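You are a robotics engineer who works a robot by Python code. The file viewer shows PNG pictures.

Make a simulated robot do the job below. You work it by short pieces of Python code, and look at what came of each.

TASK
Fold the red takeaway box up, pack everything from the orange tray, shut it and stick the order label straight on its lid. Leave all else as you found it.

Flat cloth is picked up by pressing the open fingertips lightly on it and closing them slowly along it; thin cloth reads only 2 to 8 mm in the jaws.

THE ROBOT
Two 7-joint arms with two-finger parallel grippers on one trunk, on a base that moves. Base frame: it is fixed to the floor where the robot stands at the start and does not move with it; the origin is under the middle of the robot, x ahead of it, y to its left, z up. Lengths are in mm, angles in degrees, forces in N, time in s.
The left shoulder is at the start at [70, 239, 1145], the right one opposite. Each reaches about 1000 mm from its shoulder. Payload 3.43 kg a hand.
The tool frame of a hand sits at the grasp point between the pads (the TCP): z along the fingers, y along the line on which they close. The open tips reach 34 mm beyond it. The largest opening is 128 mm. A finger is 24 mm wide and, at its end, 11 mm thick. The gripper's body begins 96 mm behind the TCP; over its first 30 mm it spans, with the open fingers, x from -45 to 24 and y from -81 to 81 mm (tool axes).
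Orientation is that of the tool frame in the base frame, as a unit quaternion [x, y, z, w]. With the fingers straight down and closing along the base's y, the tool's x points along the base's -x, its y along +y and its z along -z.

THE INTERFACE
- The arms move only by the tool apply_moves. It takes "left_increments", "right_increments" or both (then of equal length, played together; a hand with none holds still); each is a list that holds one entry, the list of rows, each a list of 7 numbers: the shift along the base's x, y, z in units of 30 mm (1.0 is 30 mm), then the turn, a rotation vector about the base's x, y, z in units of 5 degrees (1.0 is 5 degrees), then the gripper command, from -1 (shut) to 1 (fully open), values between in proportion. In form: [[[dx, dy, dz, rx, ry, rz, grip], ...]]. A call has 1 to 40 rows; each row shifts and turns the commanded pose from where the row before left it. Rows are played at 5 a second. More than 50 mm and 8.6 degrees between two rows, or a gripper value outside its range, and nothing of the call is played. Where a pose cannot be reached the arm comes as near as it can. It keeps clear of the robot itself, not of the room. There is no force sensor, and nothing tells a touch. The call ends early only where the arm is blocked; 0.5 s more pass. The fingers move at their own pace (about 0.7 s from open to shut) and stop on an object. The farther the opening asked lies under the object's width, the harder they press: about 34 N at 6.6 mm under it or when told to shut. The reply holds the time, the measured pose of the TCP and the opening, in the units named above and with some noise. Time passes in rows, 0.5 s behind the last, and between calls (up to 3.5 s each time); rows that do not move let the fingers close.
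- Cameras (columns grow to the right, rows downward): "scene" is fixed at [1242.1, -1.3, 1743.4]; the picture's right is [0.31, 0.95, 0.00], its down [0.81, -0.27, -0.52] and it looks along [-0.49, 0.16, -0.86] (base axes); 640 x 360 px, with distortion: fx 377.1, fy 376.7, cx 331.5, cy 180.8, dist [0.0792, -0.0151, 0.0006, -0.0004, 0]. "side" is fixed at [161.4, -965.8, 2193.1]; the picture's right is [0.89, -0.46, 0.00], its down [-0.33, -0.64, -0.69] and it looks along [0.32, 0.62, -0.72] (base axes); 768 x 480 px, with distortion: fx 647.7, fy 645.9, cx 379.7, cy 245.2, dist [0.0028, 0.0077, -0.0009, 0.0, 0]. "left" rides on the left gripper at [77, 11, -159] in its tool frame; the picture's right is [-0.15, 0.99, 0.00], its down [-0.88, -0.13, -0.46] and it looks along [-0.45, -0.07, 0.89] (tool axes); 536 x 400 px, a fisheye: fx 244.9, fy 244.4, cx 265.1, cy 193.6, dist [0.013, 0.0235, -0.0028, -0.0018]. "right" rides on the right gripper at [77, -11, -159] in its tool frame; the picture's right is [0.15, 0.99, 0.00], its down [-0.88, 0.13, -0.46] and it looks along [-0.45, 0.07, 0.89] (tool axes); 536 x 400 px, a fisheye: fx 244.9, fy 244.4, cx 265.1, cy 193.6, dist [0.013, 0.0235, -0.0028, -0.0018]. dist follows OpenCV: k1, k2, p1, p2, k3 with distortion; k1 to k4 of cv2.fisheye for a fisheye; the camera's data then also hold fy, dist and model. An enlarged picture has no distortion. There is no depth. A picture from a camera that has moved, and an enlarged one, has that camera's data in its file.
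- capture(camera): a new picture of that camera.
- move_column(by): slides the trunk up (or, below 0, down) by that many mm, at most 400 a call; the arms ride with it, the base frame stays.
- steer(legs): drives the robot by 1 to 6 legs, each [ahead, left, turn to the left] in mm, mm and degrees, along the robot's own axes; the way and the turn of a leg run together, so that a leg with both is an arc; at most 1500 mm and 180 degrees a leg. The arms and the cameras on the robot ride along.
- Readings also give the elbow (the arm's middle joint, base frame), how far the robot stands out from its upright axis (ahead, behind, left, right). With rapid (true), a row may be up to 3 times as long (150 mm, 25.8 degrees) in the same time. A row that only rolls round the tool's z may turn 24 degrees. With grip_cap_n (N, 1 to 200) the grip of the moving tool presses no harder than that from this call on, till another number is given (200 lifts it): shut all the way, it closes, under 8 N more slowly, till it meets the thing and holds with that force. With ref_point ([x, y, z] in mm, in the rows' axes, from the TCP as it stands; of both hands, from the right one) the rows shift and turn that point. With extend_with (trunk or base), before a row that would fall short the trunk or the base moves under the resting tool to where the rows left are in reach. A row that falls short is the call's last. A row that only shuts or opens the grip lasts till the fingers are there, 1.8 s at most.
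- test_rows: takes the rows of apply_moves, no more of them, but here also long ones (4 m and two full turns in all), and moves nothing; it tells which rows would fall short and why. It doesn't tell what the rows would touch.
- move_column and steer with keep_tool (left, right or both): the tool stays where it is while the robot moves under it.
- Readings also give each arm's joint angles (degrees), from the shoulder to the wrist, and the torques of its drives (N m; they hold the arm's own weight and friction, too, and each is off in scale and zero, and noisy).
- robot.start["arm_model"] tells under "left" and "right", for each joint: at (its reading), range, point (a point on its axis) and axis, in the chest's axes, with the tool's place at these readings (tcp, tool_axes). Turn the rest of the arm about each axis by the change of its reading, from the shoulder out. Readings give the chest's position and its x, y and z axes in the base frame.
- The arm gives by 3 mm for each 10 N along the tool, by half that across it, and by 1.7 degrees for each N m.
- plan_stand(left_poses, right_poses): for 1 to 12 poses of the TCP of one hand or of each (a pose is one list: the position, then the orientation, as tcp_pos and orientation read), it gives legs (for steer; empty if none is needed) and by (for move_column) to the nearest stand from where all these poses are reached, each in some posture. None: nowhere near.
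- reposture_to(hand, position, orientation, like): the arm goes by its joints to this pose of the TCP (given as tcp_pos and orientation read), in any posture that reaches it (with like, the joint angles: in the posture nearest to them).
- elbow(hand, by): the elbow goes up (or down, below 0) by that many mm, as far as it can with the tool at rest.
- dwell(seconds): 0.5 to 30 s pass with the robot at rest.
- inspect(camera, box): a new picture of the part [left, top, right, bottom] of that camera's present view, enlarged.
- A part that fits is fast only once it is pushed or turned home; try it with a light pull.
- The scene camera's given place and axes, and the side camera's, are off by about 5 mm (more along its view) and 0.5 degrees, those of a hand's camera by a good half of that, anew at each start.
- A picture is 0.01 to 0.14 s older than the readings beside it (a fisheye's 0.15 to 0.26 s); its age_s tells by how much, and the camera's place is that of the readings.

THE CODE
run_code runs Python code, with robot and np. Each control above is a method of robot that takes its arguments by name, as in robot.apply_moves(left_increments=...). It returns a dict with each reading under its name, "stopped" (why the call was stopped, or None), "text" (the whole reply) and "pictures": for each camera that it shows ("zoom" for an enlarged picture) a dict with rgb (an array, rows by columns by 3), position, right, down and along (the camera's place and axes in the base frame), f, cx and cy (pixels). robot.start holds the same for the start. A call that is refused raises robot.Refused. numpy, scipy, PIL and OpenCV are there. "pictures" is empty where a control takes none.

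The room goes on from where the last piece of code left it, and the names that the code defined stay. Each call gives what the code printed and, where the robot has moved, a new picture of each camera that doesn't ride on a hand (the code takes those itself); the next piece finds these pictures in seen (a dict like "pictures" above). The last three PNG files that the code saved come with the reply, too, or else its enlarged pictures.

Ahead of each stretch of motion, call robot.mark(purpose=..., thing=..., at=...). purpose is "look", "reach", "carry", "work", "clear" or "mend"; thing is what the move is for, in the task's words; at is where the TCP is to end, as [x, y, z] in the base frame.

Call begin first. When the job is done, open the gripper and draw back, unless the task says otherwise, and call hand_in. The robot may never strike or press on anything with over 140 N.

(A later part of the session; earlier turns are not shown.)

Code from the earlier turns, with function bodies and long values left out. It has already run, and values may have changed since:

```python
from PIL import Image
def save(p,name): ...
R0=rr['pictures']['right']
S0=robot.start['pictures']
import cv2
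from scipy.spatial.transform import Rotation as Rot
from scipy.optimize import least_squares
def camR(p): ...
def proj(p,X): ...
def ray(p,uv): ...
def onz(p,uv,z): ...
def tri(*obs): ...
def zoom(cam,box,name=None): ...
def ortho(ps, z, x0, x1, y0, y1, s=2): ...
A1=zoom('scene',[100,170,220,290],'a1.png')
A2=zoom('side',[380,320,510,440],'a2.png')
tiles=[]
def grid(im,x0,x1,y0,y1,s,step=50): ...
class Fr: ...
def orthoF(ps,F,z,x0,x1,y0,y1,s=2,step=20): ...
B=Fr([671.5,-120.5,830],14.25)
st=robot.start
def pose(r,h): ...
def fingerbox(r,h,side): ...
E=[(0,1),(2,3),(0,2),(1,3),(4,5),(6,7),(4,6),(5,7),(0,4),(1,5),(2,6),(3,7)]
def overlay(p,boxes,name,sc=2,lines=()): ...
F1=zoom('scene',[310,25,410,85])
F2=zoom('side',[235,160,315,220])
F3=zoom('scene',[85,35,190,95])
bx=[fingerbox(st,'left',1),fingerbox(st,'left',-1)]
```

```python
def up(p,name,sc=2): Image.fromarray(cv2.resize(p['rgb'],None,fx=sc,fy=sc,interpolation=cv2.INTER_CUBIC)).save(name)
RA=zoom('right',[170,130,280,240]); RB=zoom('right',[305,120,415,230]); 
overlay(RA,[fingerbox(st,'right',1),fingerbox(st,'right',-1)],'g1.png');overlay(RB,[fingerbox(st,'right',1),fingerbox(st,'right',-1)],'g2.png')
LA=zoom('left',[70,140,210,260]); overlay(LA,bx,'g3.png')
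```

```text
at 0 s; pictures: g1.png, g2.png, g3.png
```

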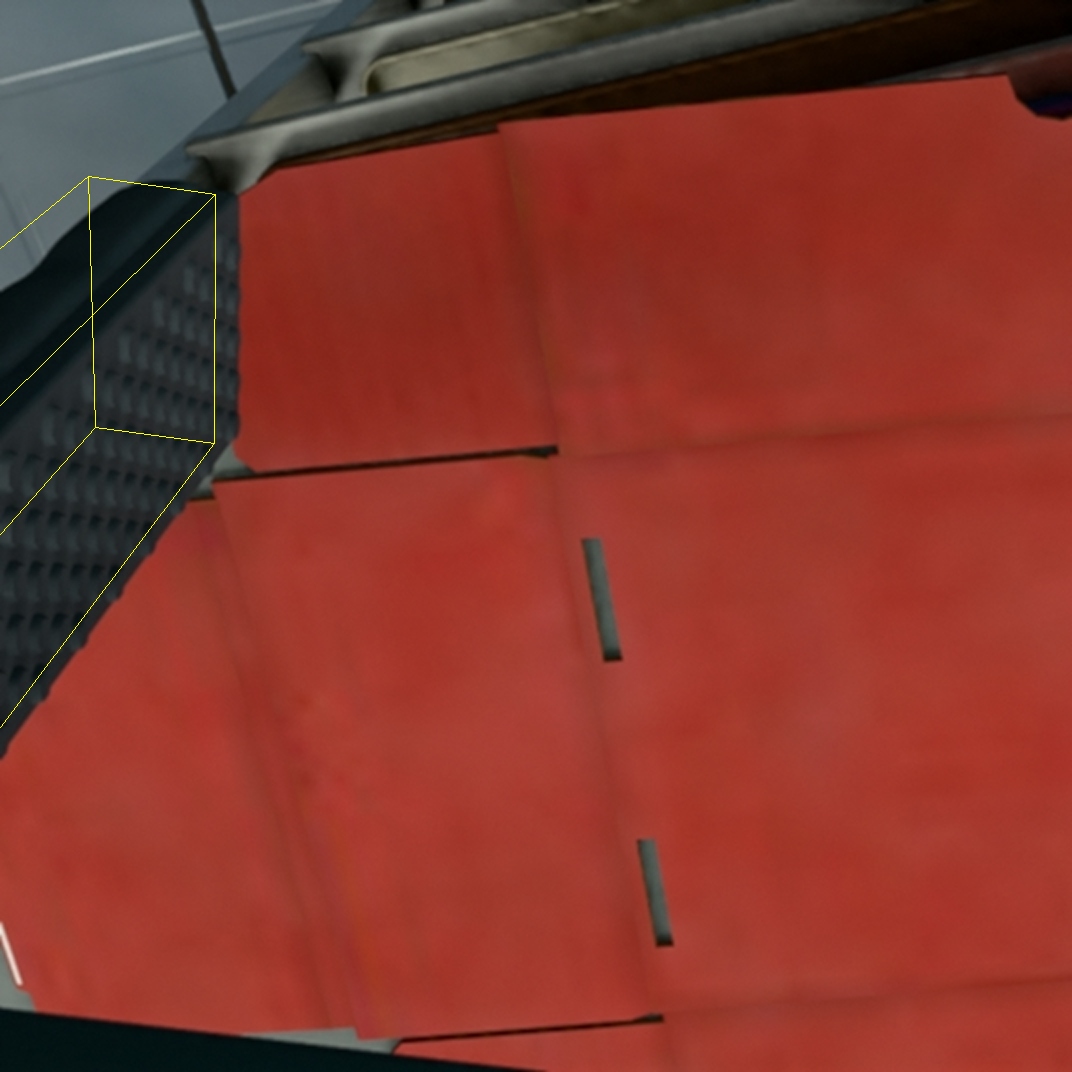

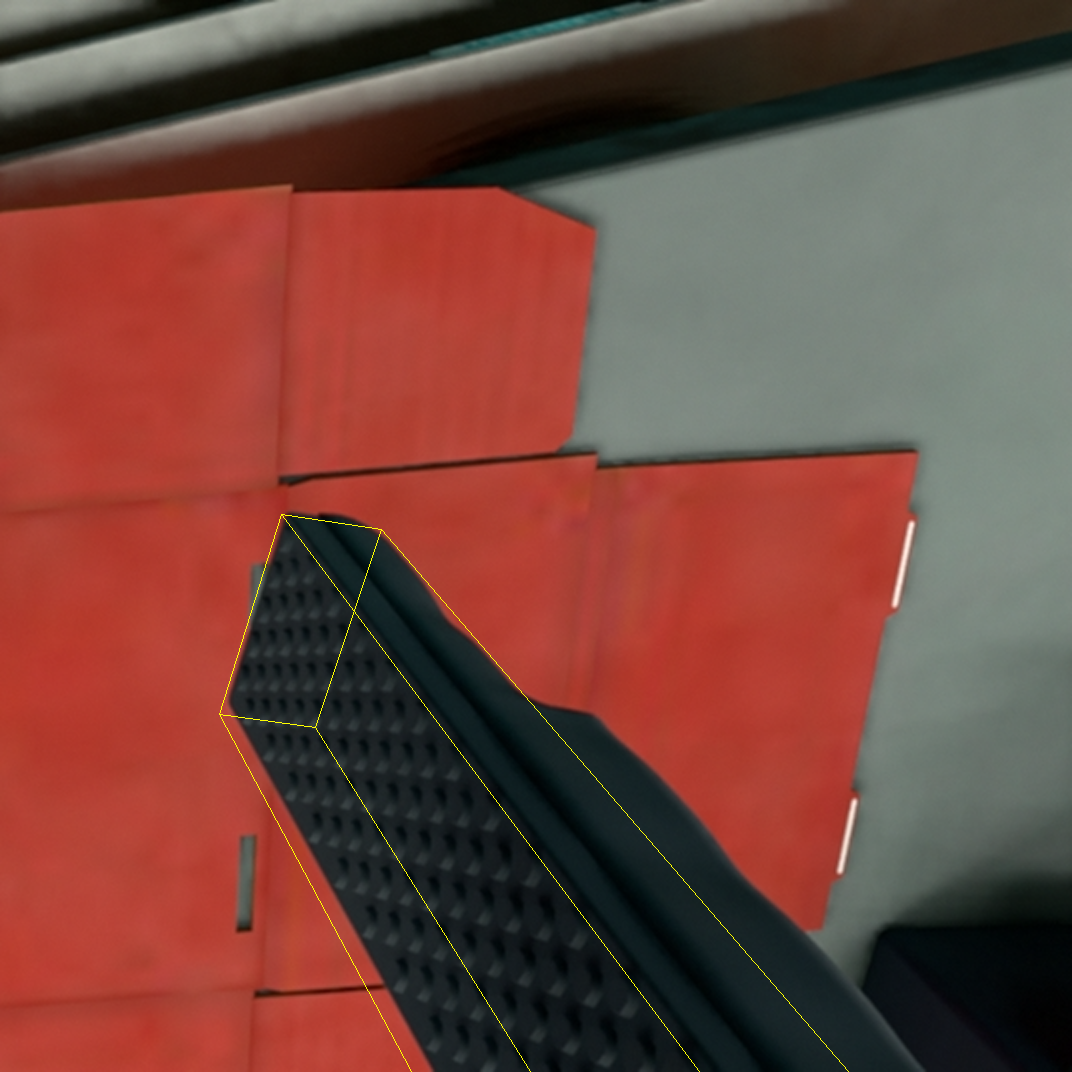

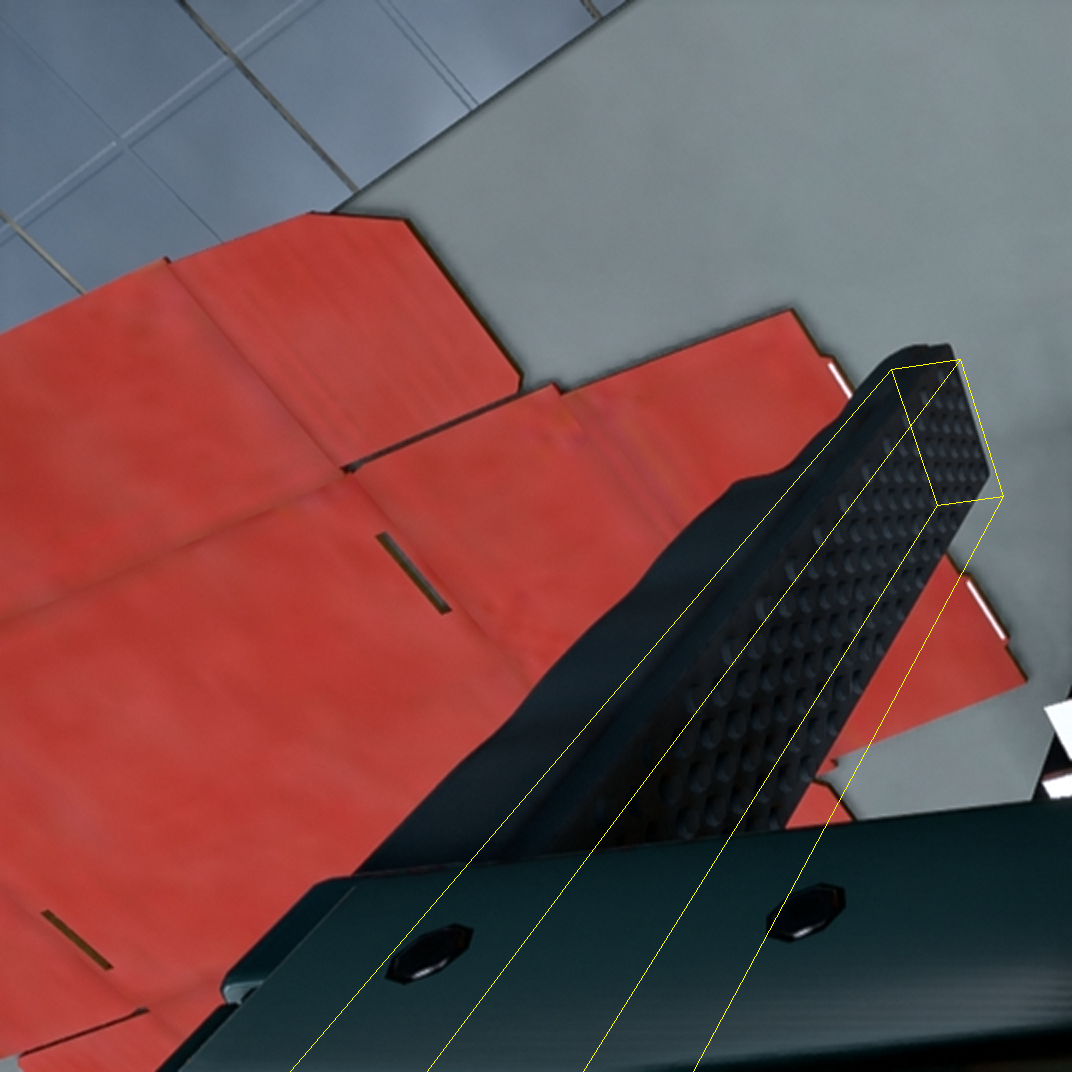

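```python
LB=zoom('left',[255,40,415,200]); overlay(LB,bx,'g1.png')
TS=zoom('scene',[338,45,472,130]); up(TS,'g2.png')
TD=zoom('side',[172,160,316,262]); up(TD,'g3.png')
```

```text
at 0 s; pictures: g1.png, g2.png, g3.png
```

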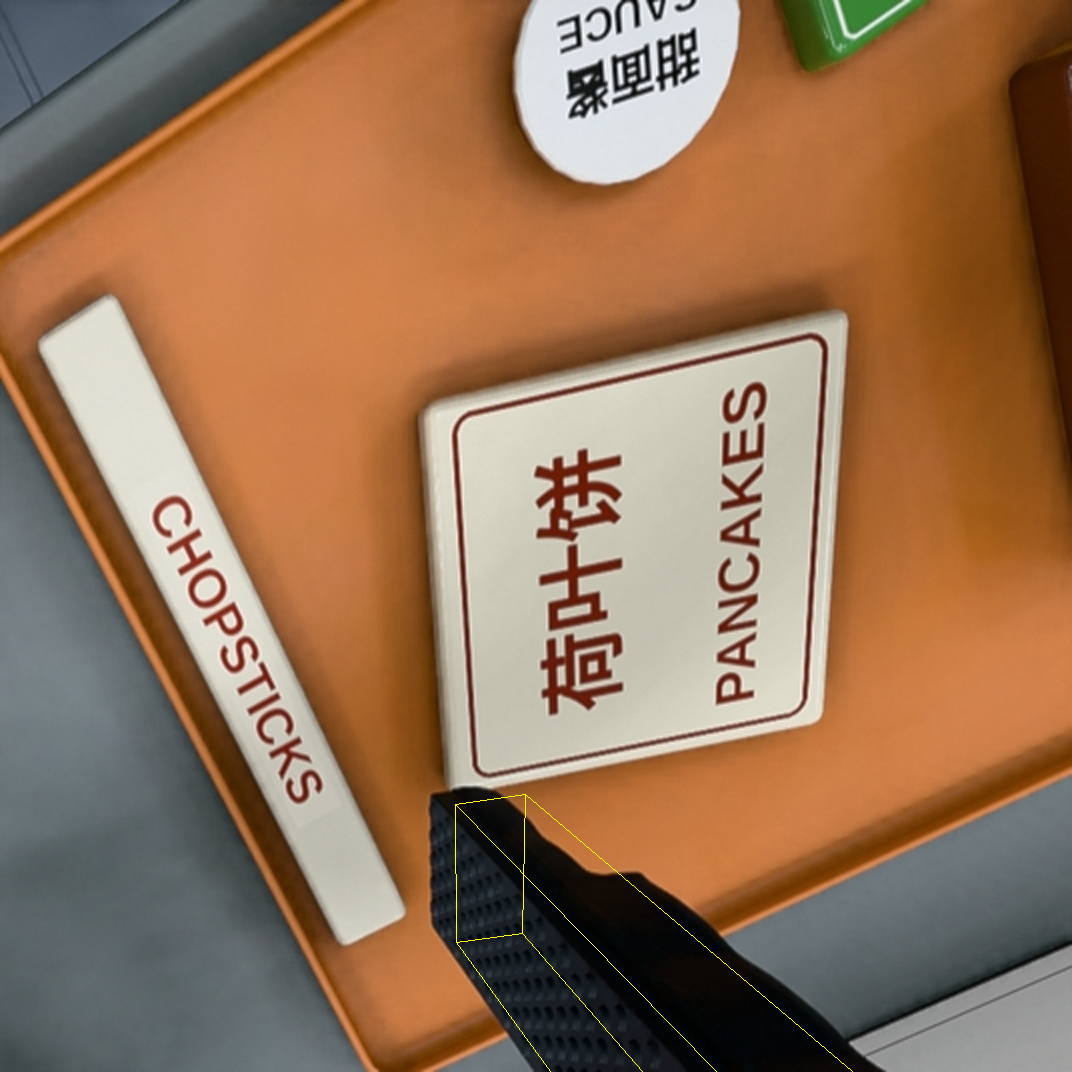

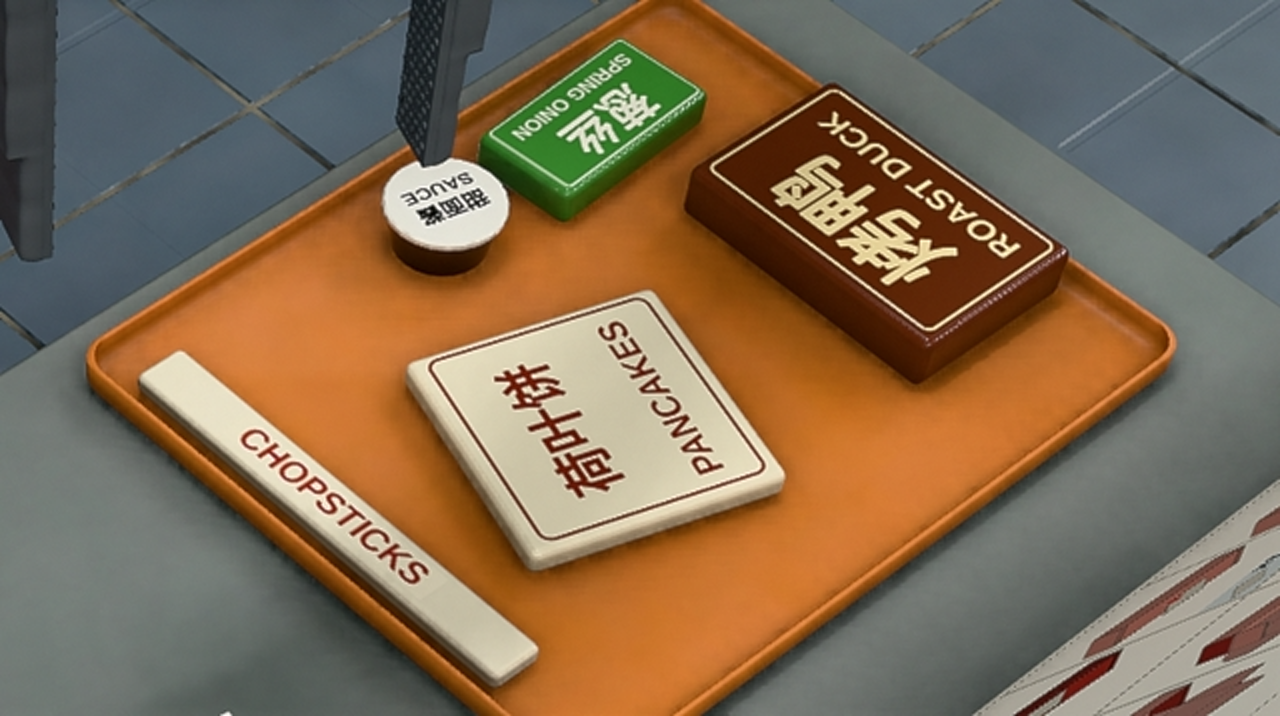

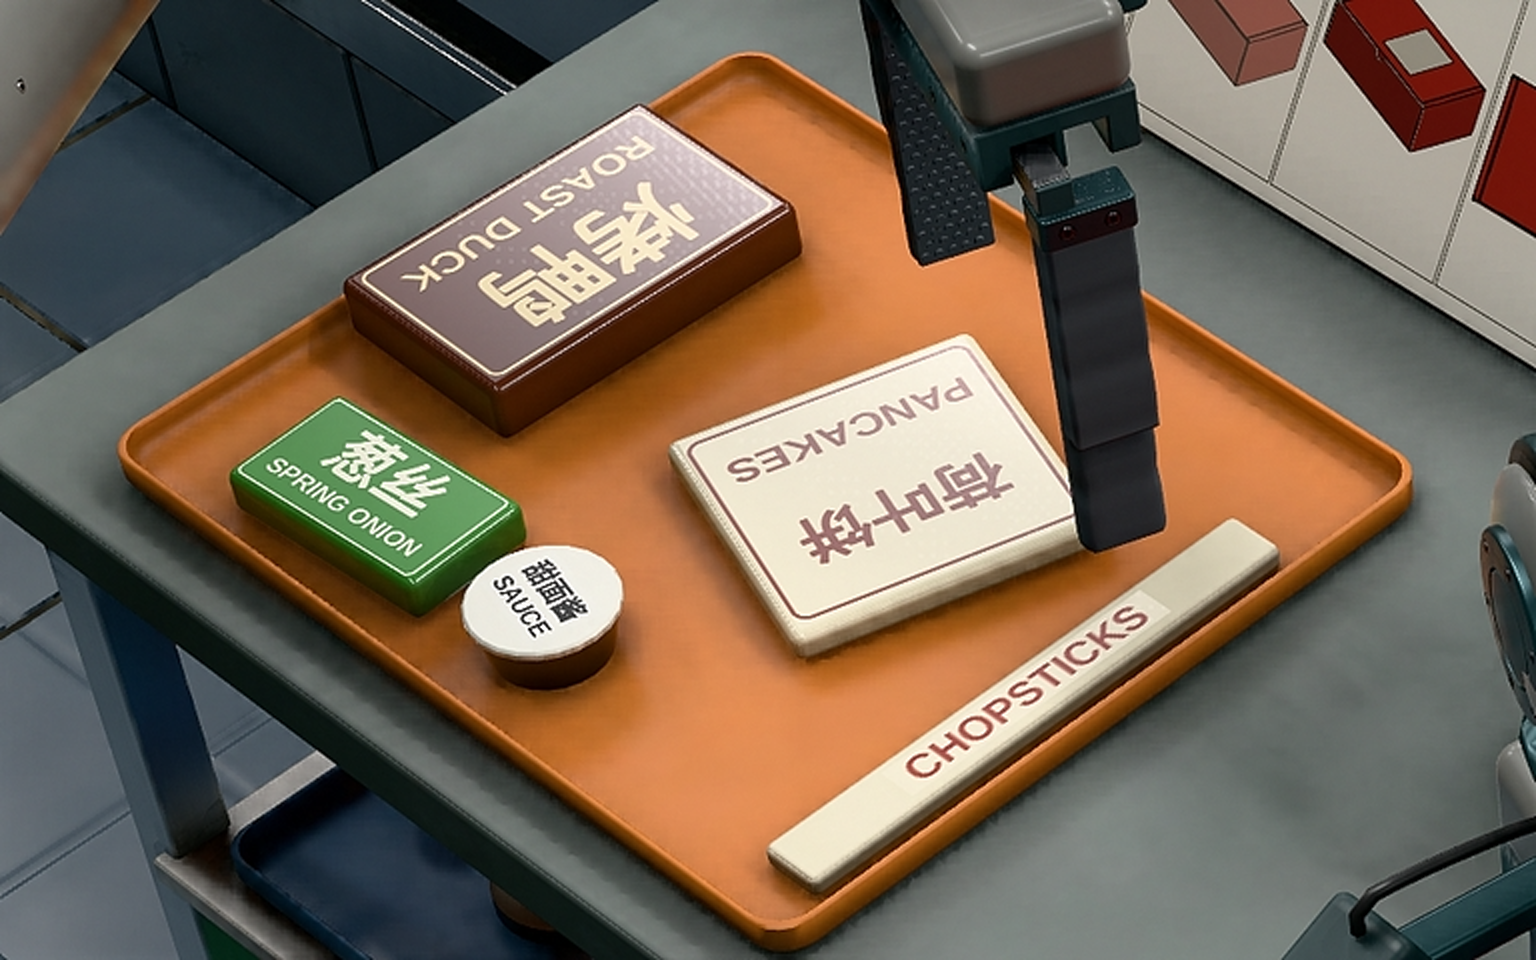

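```python
CORR={c:np.zeros(6) for c in('scene','side','left','right')}
def cor(p,cam,C=None):
    c=(C or CORR)[cam]; M=camR(p); M2=Rot.from_rotvec(np.radians(c[:3])).as_matrix()@M
    q=dict(p); q['right'],q['down'],q['along']=M2; q['position']=np.array(p['position'],float)+M.T@c[3:]; return q
h2=lambda uv:(np.array(uv,float)+.5)/2-.5
SC=dict(tiles[0])
def so(c,r): return ('scene',SC,proj(SC,[1120-(r+.5)/2,260-(c+.5)/2,830])[0])
def ob(cam,p,uv,two=True): return (cam,p,h2(uv) if two else np.array(uv,float))
FE={'RN':[so(1007,921),ob('right',RA,(602,599)),ob('side',A2,(294,207),0)],
'RF':[so(965,760),ob('right',RA,(655,892)),ob('side',A2,(389,133),0)],
'LN':[so(557,1035),ob('left',LA,(414,573))],
'LF':[so(516,874),ob('left',LA,(77,940)),ob('right',RB,(246,883))],
'FTR':[so(1069,1141),ob('right',RA,(498,123))],
'FTL':[so(607,1257),ob('right',RB,(293,185)),ob('left',LA,(164,259))],
'LIN':[so(251,1176),ob('right',RB,(917,452)),ob('left',LA,(789,310))],
'LIF':[so(180,894),ob('right',RB,(822,929)),ob('left',LA,(1026,682))],
'LE':[so(455,1260),ob('right',RB,(596,232)),ob('left',LA,(404,221))],
'RIN':[so(1343,899),ob('side',A2,(455,422),0)],'RIF':[so(1272,617),ob('side',A2,(620,280),0)],'RE':[so(1067,534),ob('side',A2,(583,128),0)],
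'O':[ob('left',LB,(207,586)),ob('scene',TS,(299,477)),ob('side',TD,(975,731))],
'C':[ob('left',LB,(740,564)),ob('scene',TS,(661,401)),ob('side',TD,(863,427))],
'S':[ob('left',LB,(745,402)),ob('scene',TS,(613,332)),ob('side',TD,(744,470))],
'O2':[ob('scene',TS,(984,224)),ob('side',TD,(608,160))],
'SA':[ob('scene',TS,(446,203)),ob('side',TD,(543,601))]}
flat=['RN','RF','LN','LF','LIN','LIF','LE','RIN','RIF','RE','FTL']
# finger corners: hand, sx, sy, observation
FG=[('left',-1,-1,ob('scene',F1,(339,605))),('left',-1,1,ob('scene',F1,(871,476))),('left',1,1,ob('scene',F1,(831,410))),
('left',1,1,ob('side',F2,(531,453))),('left',-1,1,ob('side',F2,(659,413))),
('right',-1,-1,ob('scene',F3,(443,668))),('right',-1,1,ob('scene',F3,(1125,513))),
('right',1,-1,ob('right',RA,(239,193))),('right',-1,-1,ob('right',RA,(238,438))),('right',1,1,ob('right',RB,(284,514))),('right',-1,1,ob('right',RB,(229,707))),
('left',1,-1,ob('left',LA,(948,344))),('left',-1,-1,ob('left',LA,(990,478))),('left',1,1,ob('left',LB,(432,794))),('left',-1,1,ob('left',LB,(432,925)))]
names=list(FE); X0=np.array([tri(*[(p,uv) for c,p,uv in FE[n]])[0] for n in names])
cams=list(CORR)
def miss(C,o,X):
    q=cor(o[1],o[0],C); d=np.linalg.norm(X-q['position']); return (proj(q,X)[0]-o[2])/q['f']*d
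def res(x):
    C={c:x[6*i:6*i+6] for i,c in enumerate(cams)}; X=x[28:].reshape(-1,3); zt,dg,dw,dl=x[24:28]; r=[]
    for c in cams:
        s=np.array([.5,.5,.5,5,5,10]) if c in('scene','side') else np.array([.3,.3,.3,3,3,3]); r+=list(C[c]/s)
    for n,Xi in zip(names,X):
        for o in FE[n]: r+=list(miss(C,o,Xi)/0.5)
        if n in flat: r.append((Xi[2]-zt)/0.4)
    for h,sx,sy,o in FG:
        p,R=pose(st,h); Xi=p+R.apply([sx*(12+dw),sy*(64+dg),34+dl]); r+=list(miss(C,o,Xi)/(0.3 if o[0]==h else 0.7))
    r+=[dg/1,dw/1,dl/0.5]
    return np.array(r)
sol=least_squares(res,np.r_[np.zeros(24),830,0,0,0,X0.ravel()])
x=sol.x
for i,c in enumerate(cams): CORR[c]=x[6*i:6*i+6].copy(); print(c,np.round(CORR[c],2).tolist())
print(x[24:28],'rms',np.sqrt(np.mean(sol.fun**2)),np.abs(sol.fun).max())
PT=dict(zip(names,x[28:].reshape(-1,3)))
for n in names: print(n,PT[n])
cov=np.linalg.inv(sol.jac.T@sol.jac); print(np.sqrt(np.diag(cov))[24:31])
```

```text
scene [-0.13, -7.53, -1.79, -130.06, -15.86, 51.29]
side [2.04, 5.07, -5.2, 114.3, -22.39, 81.87]
left [-13.05, -4.47, -0.9, -14.08, 42.55, 34.94]
right [-7.98, -3.99, -2.06, -15.85, 22.82, 29.1]
[794.6  -7.9  -2.4  -0.8] rms 16.34374502643857 80.83056370113155
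RN [ 611.8 -210.3  795.6]
RF [ 686.5 -195.4  794.4]
LN [559.3  38.5 783.8]
LF [637.4  -8.9 827. ]
FTR [ 509.8 -234.4  800.8]
FTL [458.4   7.7 785.3]
LIN [498.9 179.1 793.9]
LIF [633.  210.1 787.4]
LE [457.9  80.3 790.8]
RIN [ 616.6 -370.6  794.3]
RIF [ 747.4 -349.6  794.3]
RE [ 789.9 -256.4  794.2]
O [448.6 407.2 809.8]
C [462.6 565.4 807.6]
S [419.9 566.9 808.1]
O2 [435.1 731.7 824.4]
SA [349.2 528.6 824.4]
[1.  0.2 0.1 0.5 0.8 0.5 1.1]
at 0 s; pictures: none, as the robot has not moved
```

```python
FE['LF']=FE['LF'][:1]+FE['LF'][2:]; FE['RF'].append(ob('left',LA,(77,940)))
X0=np.array([tri(*[(p,uv) for c,p,uv in FE[n]])[0] for n in names])
sol=least_squares(res,np.r_[np.zeros(24),830,0,0,0,X0.ravel()])
x=sol.x
for i,c in enumerate(cams): CORR[c]=x[6*i:6*i+6].copy(); print(c,np.round(CORR[c],2).tolist())
print(x[24:28],'rms',np.sqrt(np.mean(sol.fun**2)),np.abs(sol.fun).max())
PT=dict(zip(names,x[28:].reshape(-1,3)))
for n in names: print(n,PT[n],[np.round(miss(CORR,o,PT[n]),1).tolist() for o in FE[n]])
cov=np.linalg.inv(sol.jac.T@sol.jac); print(np.sqrt(np.diag(cov))[24:31])
```

```text
scene [0.12, -0.64, -0.28, 5.21, 0.32, -4.66]
side [-0.05, 0.12, 0.16, -2.5, 3.14, -10.89]
left [0.06, 0.12, 0.19, 3.5, 2.57, -4.77]
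right [-0.1, -0.05, -0.04, -1.63, 1.02, -4.25]
[820.1   0.7  -0.2   0.3] rms 0.5951989783409796 2.37826371489597
RN [ 658.9 -230.4  820.2] [[0.3, 0.0], [-0.1, 0.1], [-0.0, 0.3]]
RF [ 740.2 -210.4  820.3] [[0.0, 0.0], [-0.2, 0.1], [-0.3, 0.4], [0.2, 0.1]]
LN [602.7  -2.8 820.1] [[0.0, 0.1], [-0.0, -0.1]]
LF [684.1  17.2 820.1] [[0.0, 0.1], [-0.0, -0.1]]
FTR [ 547.9 -261.1  820.3] [[-0.4, 0.1], [0.5, -0.0]]
FTL [490.4 -26.3 819.8] [[0.7, -0.1], [-0.1, 0.2], [-0.5, 0.0]]
LIN [532.3 152.5 820. ] [[-0.4, 0.2], [0.2, 0.1], [0.1, -0.1]]
LIF [674.8 187.6 820.1] [[0.0, -0.2], [-0.2, 0.0], [0.2, -0.1]]
LE [490.   50.1 820.2] [[0.3, 0.3], [0.1, -0.4], [-0.2, 0.2]]
RIN [ 669.1 -400.4  820.1] [[-0.2, 0.3], [-0.4, -0.1]]
RIF [ 810.5 -366.3  819.8] [[-0.1, -0.4], [0.4, -0.3]]
RE [ 853.4 -263.4  819.9] [[-0.2, -0.2], [0.1, -0.2]]
O [476.9 383.7 828.5] [[1.2, 0.1], [-1.0, -0.3], [0.5, 0.3]]
C [491.4 529.2 835.2] [[-0.5, 0.1], [0.3, 0.2], [-0.6, -0.4]]
S [450.3 527.5 834. ] [[0.0, -0.1], [0.1, -0.2], [0.3, 0.2]]
O2 [456.6 682.7 849. ] [[-0.2, 0.2], [-0.2, -0.2]]
SA [371.  488.7 842.4] [[0.2, -0.3], [0.3, 0.3]]
[0.8 0.2 0.1 0.5 0.7 0.5 0.9]
at 0 s; pictures: none, as the robot has not moved
```

```python
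def zoomc(cam,box,name=None): return cor(zoom(cam,box,name),cam)
tc=[cor(t,'scene') for t in tiles]
c=(PT['RN']+PT['RF']+PT['LN']+PT['LF'])/4; v=(PT['LIN']+PT['LIF']-PT['RIN']-PT['RIF'])
B=Fr([c[0],c[1],820],np.degrees(np.arctan2(-v[0],v[1]))); print(B.o,B.a)
for n in names: print(n,B.l(PT[n]))
Image.fromarray(orthoF(tc,B,0,-200,450,-420,820,1.3,50)).save('o.png')
P1=zoomc('scene',[325,122,395,197]); up(P1,'g1.png')
P2=zoomc('left',[195,200,285,260]); up(P2,'g2.png')
```

```text
[ 671.5 -106.6  820. ] 13.831552466113553
RN [ -41.8 -117.2    0.2]
RF [  41.9 -117.2    0.3]
LN [-41.9 117.2   0.1]
LF [ 41.8 117.2   0.1]
FTR [-156.9 -120.5    0.3]
FTL [-156.6  121.2   -0.2]
LIN [-73.2 284.8   0. ]
LIF [ 73.5 284.9   0.1]
LE [-138.8  195.6    0.2]
RIN [ -72.6 -284.7    0.1]
RIF [  72.9 -285.4   -0.2]
RE [ 139.2 -195.7   -0.1]
O [-71.7 522.6   8.5]
C [-22.8 660.4  15.2]
S [-63.2 668.6  14. ]
O2 [-20.  817.8  29. ]
SA [-149.4  649.8   22.4]
at 0 s; pictures: o.png, g1.png, g2.png
```

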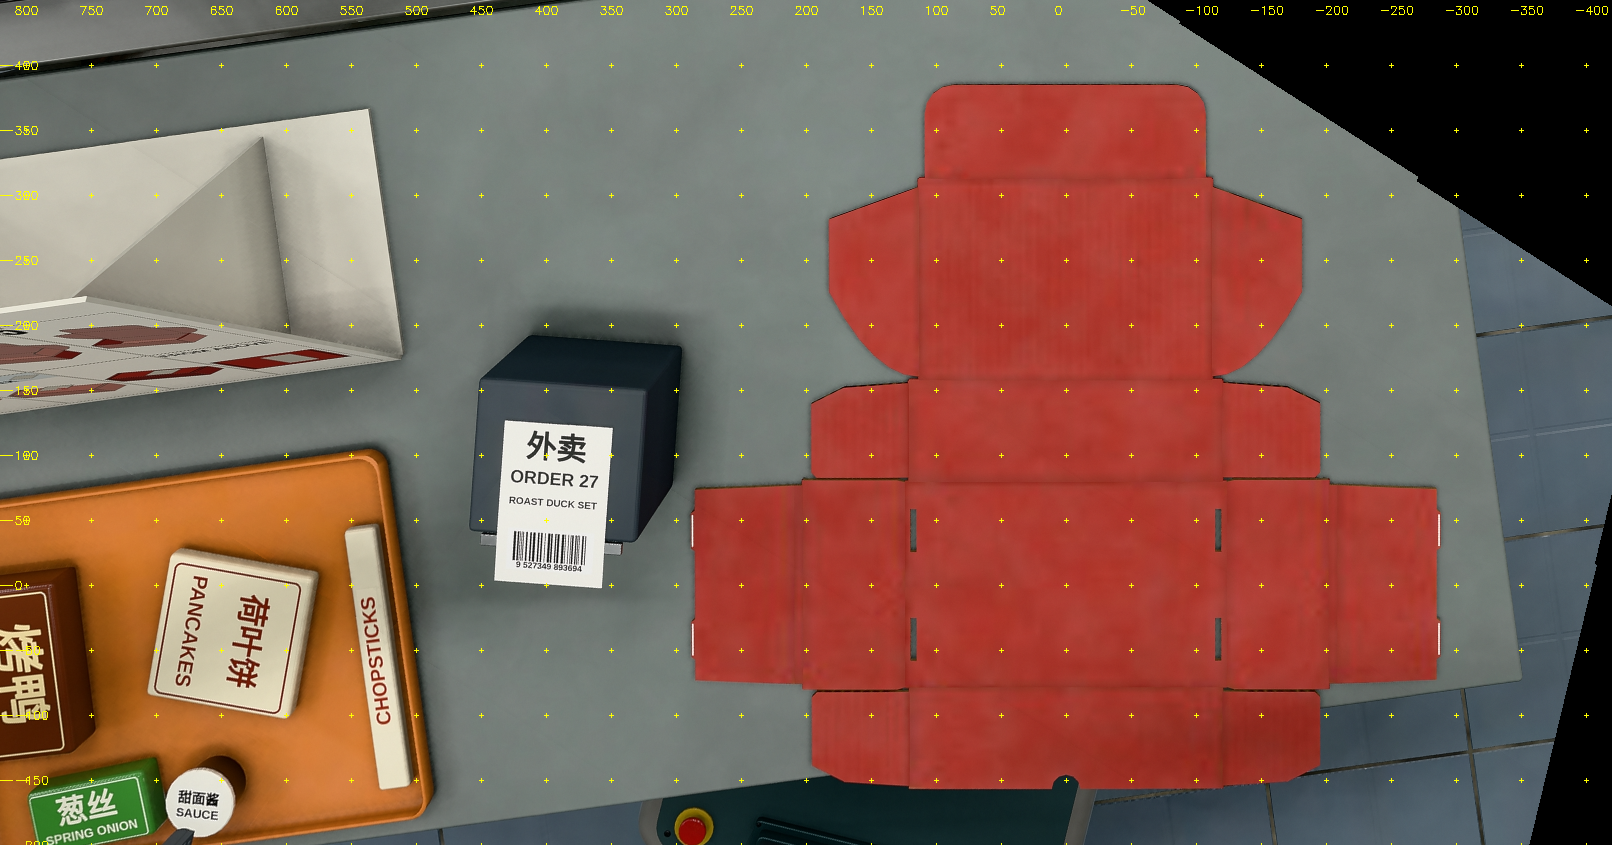

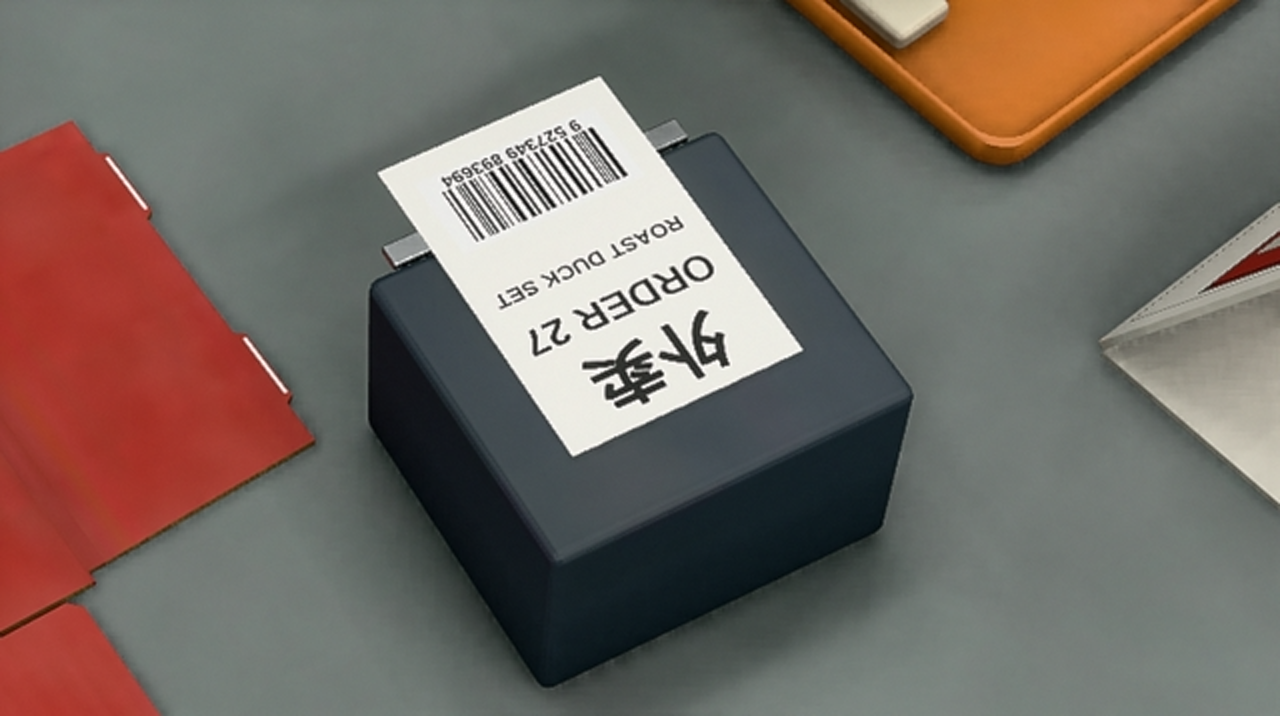

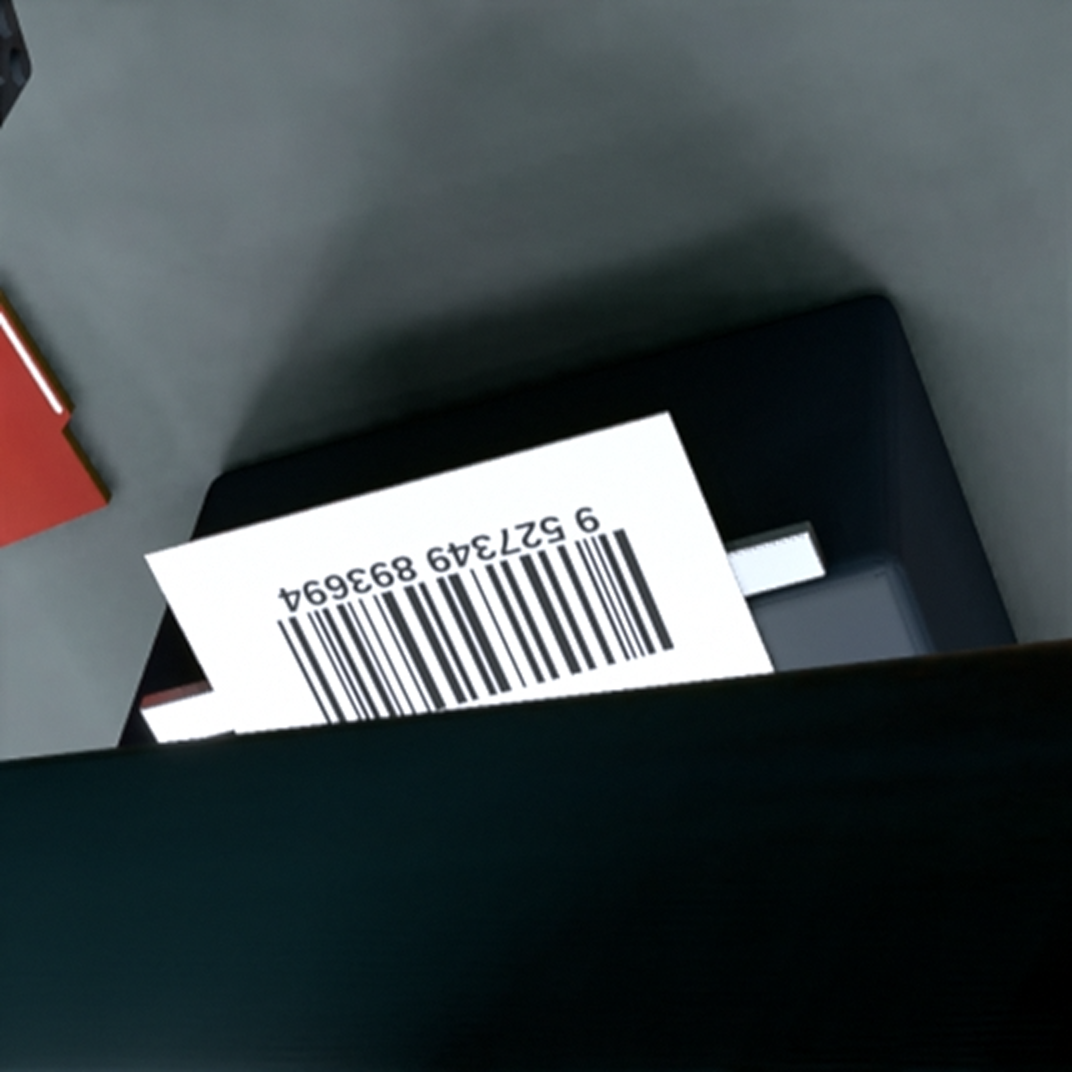

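```python
AM=st['arm_model']
def fk(h,q,full=False):
    m=AM[h]; R=np.eye(3); t=np.zeros(3); pts=[];axs=[]
    for i in range(7):
        p=R@np.array(m['point'][i])+t; a=R@np.array(m['axis'][i]); a=a/np.linalg.norm(a); pts.append(p);axs.append(a)
        th=np.radians(q[i]-m['at'][i]); K=np.array([[0,-a[2],a[1]],[a[2],0,-a[0]],[-a[1],a[0],0]])
        Q=np.eye(3)+np.sin(th)*K+(1-np.cos(th))*K@K; R=Q@R; t=Q@(t-p)+p
    P=R@np.array(m['tcp'])+t; T=R@np.array(m['tool_axes']).T
    return (P,T,np.array(pts),np.array(axs)) if full else (P,T)
def ik(h,P,T,q0,it=60):
    rg=np.array(AM[h]['range']); q=np.array(q0,float); mid=rg.mean(1); half=(rg[:,1]-rg[:,0])/2
    for k in range(it):
        p,R,pts,axs=fk(h,q,True); e=np.r_[P-p,300*Rot.from_matrix(T@R.T).as_rotvec()]
        J=np.r_[np.cross(axs,p-pts).T,300*axs.T]*np.pi/180
        Ji=J.T@np.linalg.inv(J@J.T+0.05*np.eye(6)); s=(q-mid)/half
        dq=Ji@e+(np.eye(7)-Ji@J)@(-6*s**5)*(k<it-8); n=np.abs(dq).max(); dq*=min(1,12/max(n,1e-9))
        q=np.clip(q+dq,rg[:,0],rg[:,1])
    p,R,pts,axs=fk(h,q,True); err=np.linalg.norm(P-p)+np.degrees(Rot.from_matrix(T@R.T).magnitude())*3
    return q,err,np.minimum(q-rg[:,0],rg[:,1]-q).min(),pts
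def tool(z,y):
    z=np.array(z,float);z/=np.linalg.norm(z); y=np.array(y,float); y=y-z*(y@z); y/=np.linalg.norm(y); return np.stack([np.cross(y,z),y,z],1)
for h in('left','right'):
    p,R,pts,_=fk(h,st[h+'_joint angles'],True); print(np.linalg.norm(pts[3]-pts[1]),np.linalg.norm(pts[5]-pts[3]),np.linalg.norm(p-pts[5]))
R0c=cor(R0,'right')
for z in(0,100,200): print(z,onz(R0c,[(333,60),(288,50),(380,35)],z))
RBc=cor(RB,'right')
print('table edge',B.l(onz(RBc,[h2((1070,62)),h2((530,190))],818.5)),B.l(onz(cor(A1,'scene'),[(100,205),(262,103),(180,352)],818.5)))
Image.fromarray(orthoF(tc,B,0,-175,-60,-230,230,3.4,20)).save('o.png')
a=zoomc('side',[0,130,330,480],'g1.png')
```

```text
429.66877888200213 338.14627535001046 236.0055084101158
429.6793796138427 338.16059808945954 236.005444845319
0 [[253.2 139.6   0. ]
 [249.4 -96.7   0. ]
 [ 47.7 369.4   0. ]]
100 [[ 265.7  114.5  100. ]
 [ 262.2 -103.7  100. ]
 [  76.   326.5  100. ]]
200 [[ 278.2   89.3  200. ]
 [ 275.  -110.6  200. ]
 [ 104.3  283.6  200. ]]
table edge [[-168.1  302.9   -1.5]
 [-149.9  179.1   -1.5]] [[ -73.4 -349.9   -1.5]
 [ -95.5 -199.4   -1.5]
 [  90.9 -329.3   -1.5]]
at 0 s; pictures: o.png, g1.png
```

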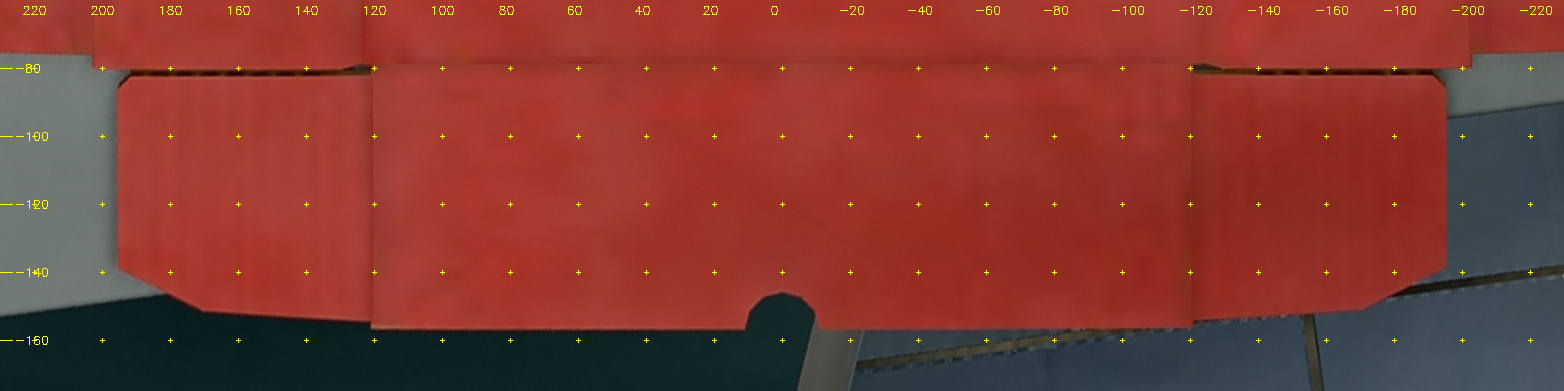

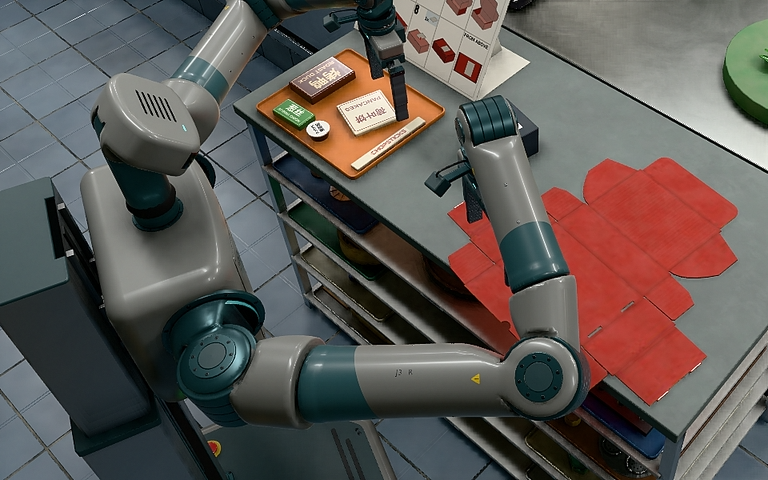

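```python
e1=B.w([-168.1,302.9,0]); e2=B.w([-73.4,-349.9,0]); d=e1-e2; TA=np.degrees(np.arctan2(-d[0],d[1])); print(TA)
T=Fr([0,0,820],TA); EDGE=T.l(e1)[0]; print('edge',EDGE,'corner',T.l(e2),'box',T.l(B.o))
Rv=lambda a:Rot.from_rotvec([0,np.radians(a),0]).as_matrix()
Ru=lambda a:Rot.from_rotvec([np.radians(a),0,0]).as_matrix()
Rz=lambda a:Rot.from_rotvec([0,0,np.radians(a)]).as_matrix()
B1=Fr(T.w([EDGE+51,-351,0]),TA)
def lerpF(A,Bb,s): return Fr(A.o+(Bb.o-A.o)*s,A.a+(Bb.a-A.a)*s)
def front_pose(F,al,psi=20,v=25,r=57):
    # tip centre at r from the hinge, hand yawed psi in the wall's plane
    z=np.array([np.cos(np.radians(psi)),-np.sin(np.radians(psi)),0]); M=tool(z,[0,0,1]); p=np.array([-r,v,0])-34*z
    return F.w(Rv(al)@p+[-79,0,-0.8]),F.R@Rv(al)@M
def back_pose(F,th,tilt=22,yaw=0,r=70,v=-96):
    z=Rz(-yaw)@np.array([0,np.cos(np.radians(tilt)),-np.sin(np.radians(tilt))]); M=tool(z,[-1,0,0])
    if M[2,0]<0: M=tool(z,[1,0,0])
    t=np.radians(th); tip=np.array([79+r*np.cos(t)+12*np.sin(t),v,max(13,r*np.sin(t)-12*np.cos(t))])
    return F.w(tip-34*z),F.R@M
def survey(h,poses,stand,dz,q0=None,verbose=False):
    C=Fr(T.w([stand[0],stand[1],0])*[1,1,0]+[0,0,1145.7+dz],TA+(stand[2] if len(stand)>2 else 0)); q=np.array(q0 if q0 is not None else AM[h]['at']); out=[]
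    for P,M in poses:
        q,err,mg,pts=ik(h,C.l(P),C.R.T@M,q); out.append((round(err),round(mg)))
        if verbose: print(np.round(q),'elbow',pts[3],'wrist',pts[5],round(err),round(mg))
    return out
for dz in(0,100,200):
  for stand in((0,-351),(20,-400),(-40,-351)):
    print(dz,stand,survey('left',[front_pose(lerpF(B,B1,min(1,a/90)),a) for a in(0,30,60,90,120)],stand,dz),
      survey('right',[back_pose(B1,t) for t in(0,60,115)],stand,dz))
survey('left',[front_pose(lerpF(B,B1,min(1,a/90)),a) for a in(0,30,60,90,120)],(0,-351),100,verbose=True)
survey('right',[back_pose(B1,t) for t in(0,60,115)],(0,-351),100,verbose=True)
```

```text
22.085721983320372
edge 459.2530092844472 corner [ 459.3 -687.     0. ] box [ 582.1 -351.3    0. ]
0 (0, -351) [(0, 9), (119, 0), (69, 0), (0, 13), (0, 32)] [(0, 54), (0, 56), (0, 42)]
0 (20, -400) [(0, 7), (179, 0), (134, 0), (0, 7), (0, 32)] [(0, 59), (0, 51), (0, 37)]
0 (-40, -351) [(0, 13), (66, 0), (8, 0), (0, 20), (0, 29)] [(0, 49), (0, 52), (0, 51)]
100 (0, -351) [(0, 26), (0, 3), (5, 0), (0, 16), (0, 34)] [(0, 52), (0, 55), (0, 51)]
100 (20, -400) [(0, 24), (8, 0), (61, 0), (0, 11), (0, 34)] [(0, 56), (0, 60), (0, 45)]
100 (-40, -351) [(0, 29), (0, 6), (0, 5), (0, 23), (0, 31)] [(0, 46), (0, 51), (0, 58)]
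200 (0, -351) [(0, 45), (0, 18), (0, 10), (0, 23), (0, 35)] [(0, 44), (0, 52), (0, 59)]
200 (20, -400) [(0, 43), (0, 15), (0, 6), (0, 18), (0, 35)] [(0, 49), (0, 55), (0, 57)]
200 (-40, -351) [(0, 48), (0, 21), (0, 15), (0, 30), (0, 33)] [(0, 21), (0, 47), (0, 55)]
[  26.   40. -100.  118.  -76.  -65.   16.] elbow [ 215.6  490.5 -313.4] wrist [ 213.3  171.8 -426.5] 0 26
[ 22.  39. -80. 141. -25. -72. -16.] elbow [ 201.7  483.1 -325.4] wrist [ 222.9  150.  -271.1] 0 3
[ 46.  34. -78. 144.  26. -91.  -3.] elbow [ 339.8  450.9 -253. ] wrist [ 308.2  127.6 -159.1] 5 0
[ 65.  34. -81. 128.  70. -78.   1.] elbow [ 406.1  452.7 -150.6] wrist [ 431.2  117.3 -115.8] 0 16
[ 68.  29. -83.  97. 106. -81. -20.] elbow [ 430.4  416.7 -140.2] wrist [ 586.6  117.3 -157.4] 0 34
[ 47.  34. -59.  66. -53.  63. -90.] elbow [ 349.5 -459.1 -236.3] wrist [ 659.3 -346.3 -311.5] 0 52
[ 47.  40. -59.  78. -53.  60. -83.] elbow [ 333.5 -492.3 -221.5] wrist [ 634.7 -346.3 -269.9] 0 55
[ 43.  47. -58.  93. -55.  53. -78.] elbow [ 291.8 -533.7 -217. ] wrist [ 570.6 -346.3 -256. ] 0 51
at 0 s; pictures: none, as the robot has not moved
```

```python
Sc=cor(S0['scene'],'scene'); Sd=cor(S0['side'],'side')
print('bin',onz(R0c,[(75,210)],200),'shelf',onz(Sc,[(0,162),(170,88)],150),onz(Sc,[(0,162),(170,88)],300))
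for psi in(0,10,20):
  for dz in (150,180):
    print(psi,dz,survey('left',[front_pose(lerpF(B,B1,min(1,a/90)),a,psi) for a in(0,15,30,45,60,75,90,120)],(-10,-351),dz))
Image.fromarray(ortho([cor(S0['side'],'side'),Sc],0,-900,700,-1100,500,0.6)).save('o.png')
im=np.array(Image.open('o.png')); Image.fromarray(grid(im,-900,700,-1100,500,0.6,200)).save('o.png')
```

```text
bin [[ 1264.6 -1310.7   200. ]] shelf [[ -270.  -1153.6   150. ]
 [ -531.5  -342.6   150. ]] [[ -127.6 -1045.    300. ]
 [ -364.5  -310.2   300. ]]
0 150 [(0, 35), (0, 24), (0, 14), (0, 9), (0, 6), (48, 0), (211, 0), (458, 0)]
0 180 [(0, 35), (0, 29), (0, 18), (0, 12), (0, 10), (11, 0), (146, 0), (413, 0)]
10 150 [(0, 36), (0, 22), (0, 11), (0, 6), (0, 6), (0, 13), (0, 23), (0, 31)]
10 180 [(0, 42), (0, 27), (0, 16), (0, 10), (0, 10), (0, 15), (0, 25), (0, 31)]
20 150 [(0, 36), (0, 21), (0, 11), (0, 5), (0, 6), (0, 11), (0, 21), (0, 34)]
20 180 [(0, 42), (0, 27), (0, 15), (0, 9), (0, 9), (0, 14), (0, 23), (0, 35)]
at 0 s; pictures: o.png
```

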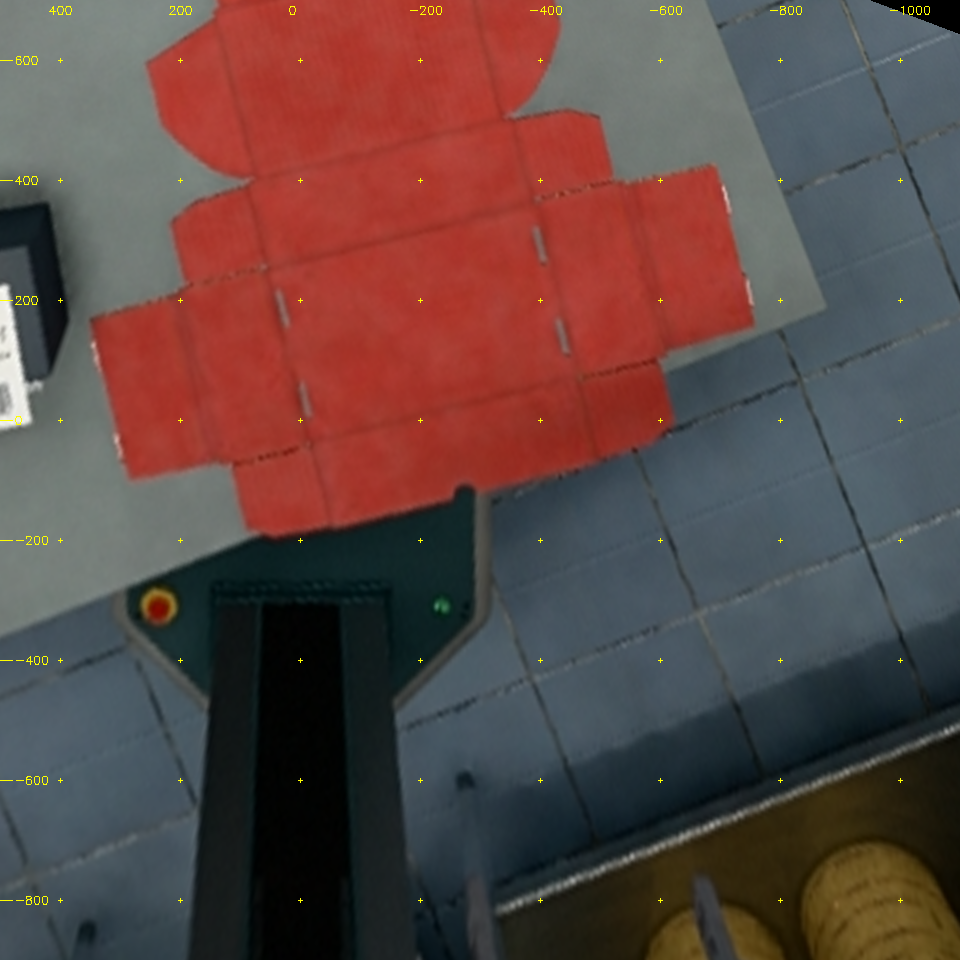

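```python
KEYS=['time_s','stopped','left_tcp_pos','left_finger_gap','right_tcp_pos','right_finger_gap','robot x, y, heading','chest position']
def brief(r): print({k:r.get(k) for k in KEYS})
P,M=front_pose(B,0,10)
robot.mark(purpose='reach',thing='red takeaway box',at=[float(v) for v in P])
r=robot.move_column(by=175,keep_tool='both'); brief(r)
x0,y0,h0=r['robot x, y, heading']; D=T.w([-10,-351,0])[:2]-[x0,y0]; dth=TA-h0
dl=Rz(-(h0+dth/2))[:2,:2]@D/np.sinc(np.radians(dth/2)/np.pi)
r=robot.steer(legs=[[float(dl[0]),float(dl[1]),float(dth)]]); print(r['text']); LAST=r
print(T.l(list(r['robot x, y, heading'][:2])+[820]))
```

```text
{'time_s': 3.1, 'stopped': None, 'left_tcp_pos': [501.0, 334.9, 1040.0], 'left_finger_gap': 128.3, 'right_tcp_pos': [491.5, -174.0, 1132.6], 'right_finger_gap': 128.0, 'robot x, y, heading': [-1.7, 0.5, 0.1], 'chest position': [5.1, -0.1, 1317.2]}
time_s: 5.6
left_tcp_pos: [459.7, 167.6, 1041.2]
left_orientation: [-0.194, 0.981, -0.001, -0.001]
left_finger_gap: 128.3
left_joint angles: [64.9, 60.5, -64.5, 121.4, 81.3, -99.0, 57.5]
left_joint torques: [20.2, 5.76, 7.85, 1.42, 0.14, 0.05, 0.1]
left_elbow: [165.4, 326.8, 1230.8]
right_tcp_pos: [646.0, -305.9, 1133.8]
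right_orientation: [-0.195, 0.981, -0.001, 0.0]
right_finger_gap: 128.0
right_joint angles: [82.6, 40.5, -71.3, 123.9, -87.0, 104.7, -97.2]
right_joint torques: [22.52, 0.42, 11.52, -0.62, -0.09, 0.3, -0.07]
right_elbow: [695.1, -632.7, 1283.3]
trunk travel left (down, up): [-799.0, 141.0]
robot x, y, heading: [121.1, -331.0, 22.5]
stands out: [555.0, 299.0, 681.0, 570.0]
chest position: [128.7, -329.1, 1318.1]
chest axes: [[0.9247, 0.3807, -0.0033], [-0.3808, 0.9247, -0.0021], [0.0023, 0.0032, 1.0]]
[ -12.2 -352.2    0. ]
at 6 s; pictures: scene, side
```

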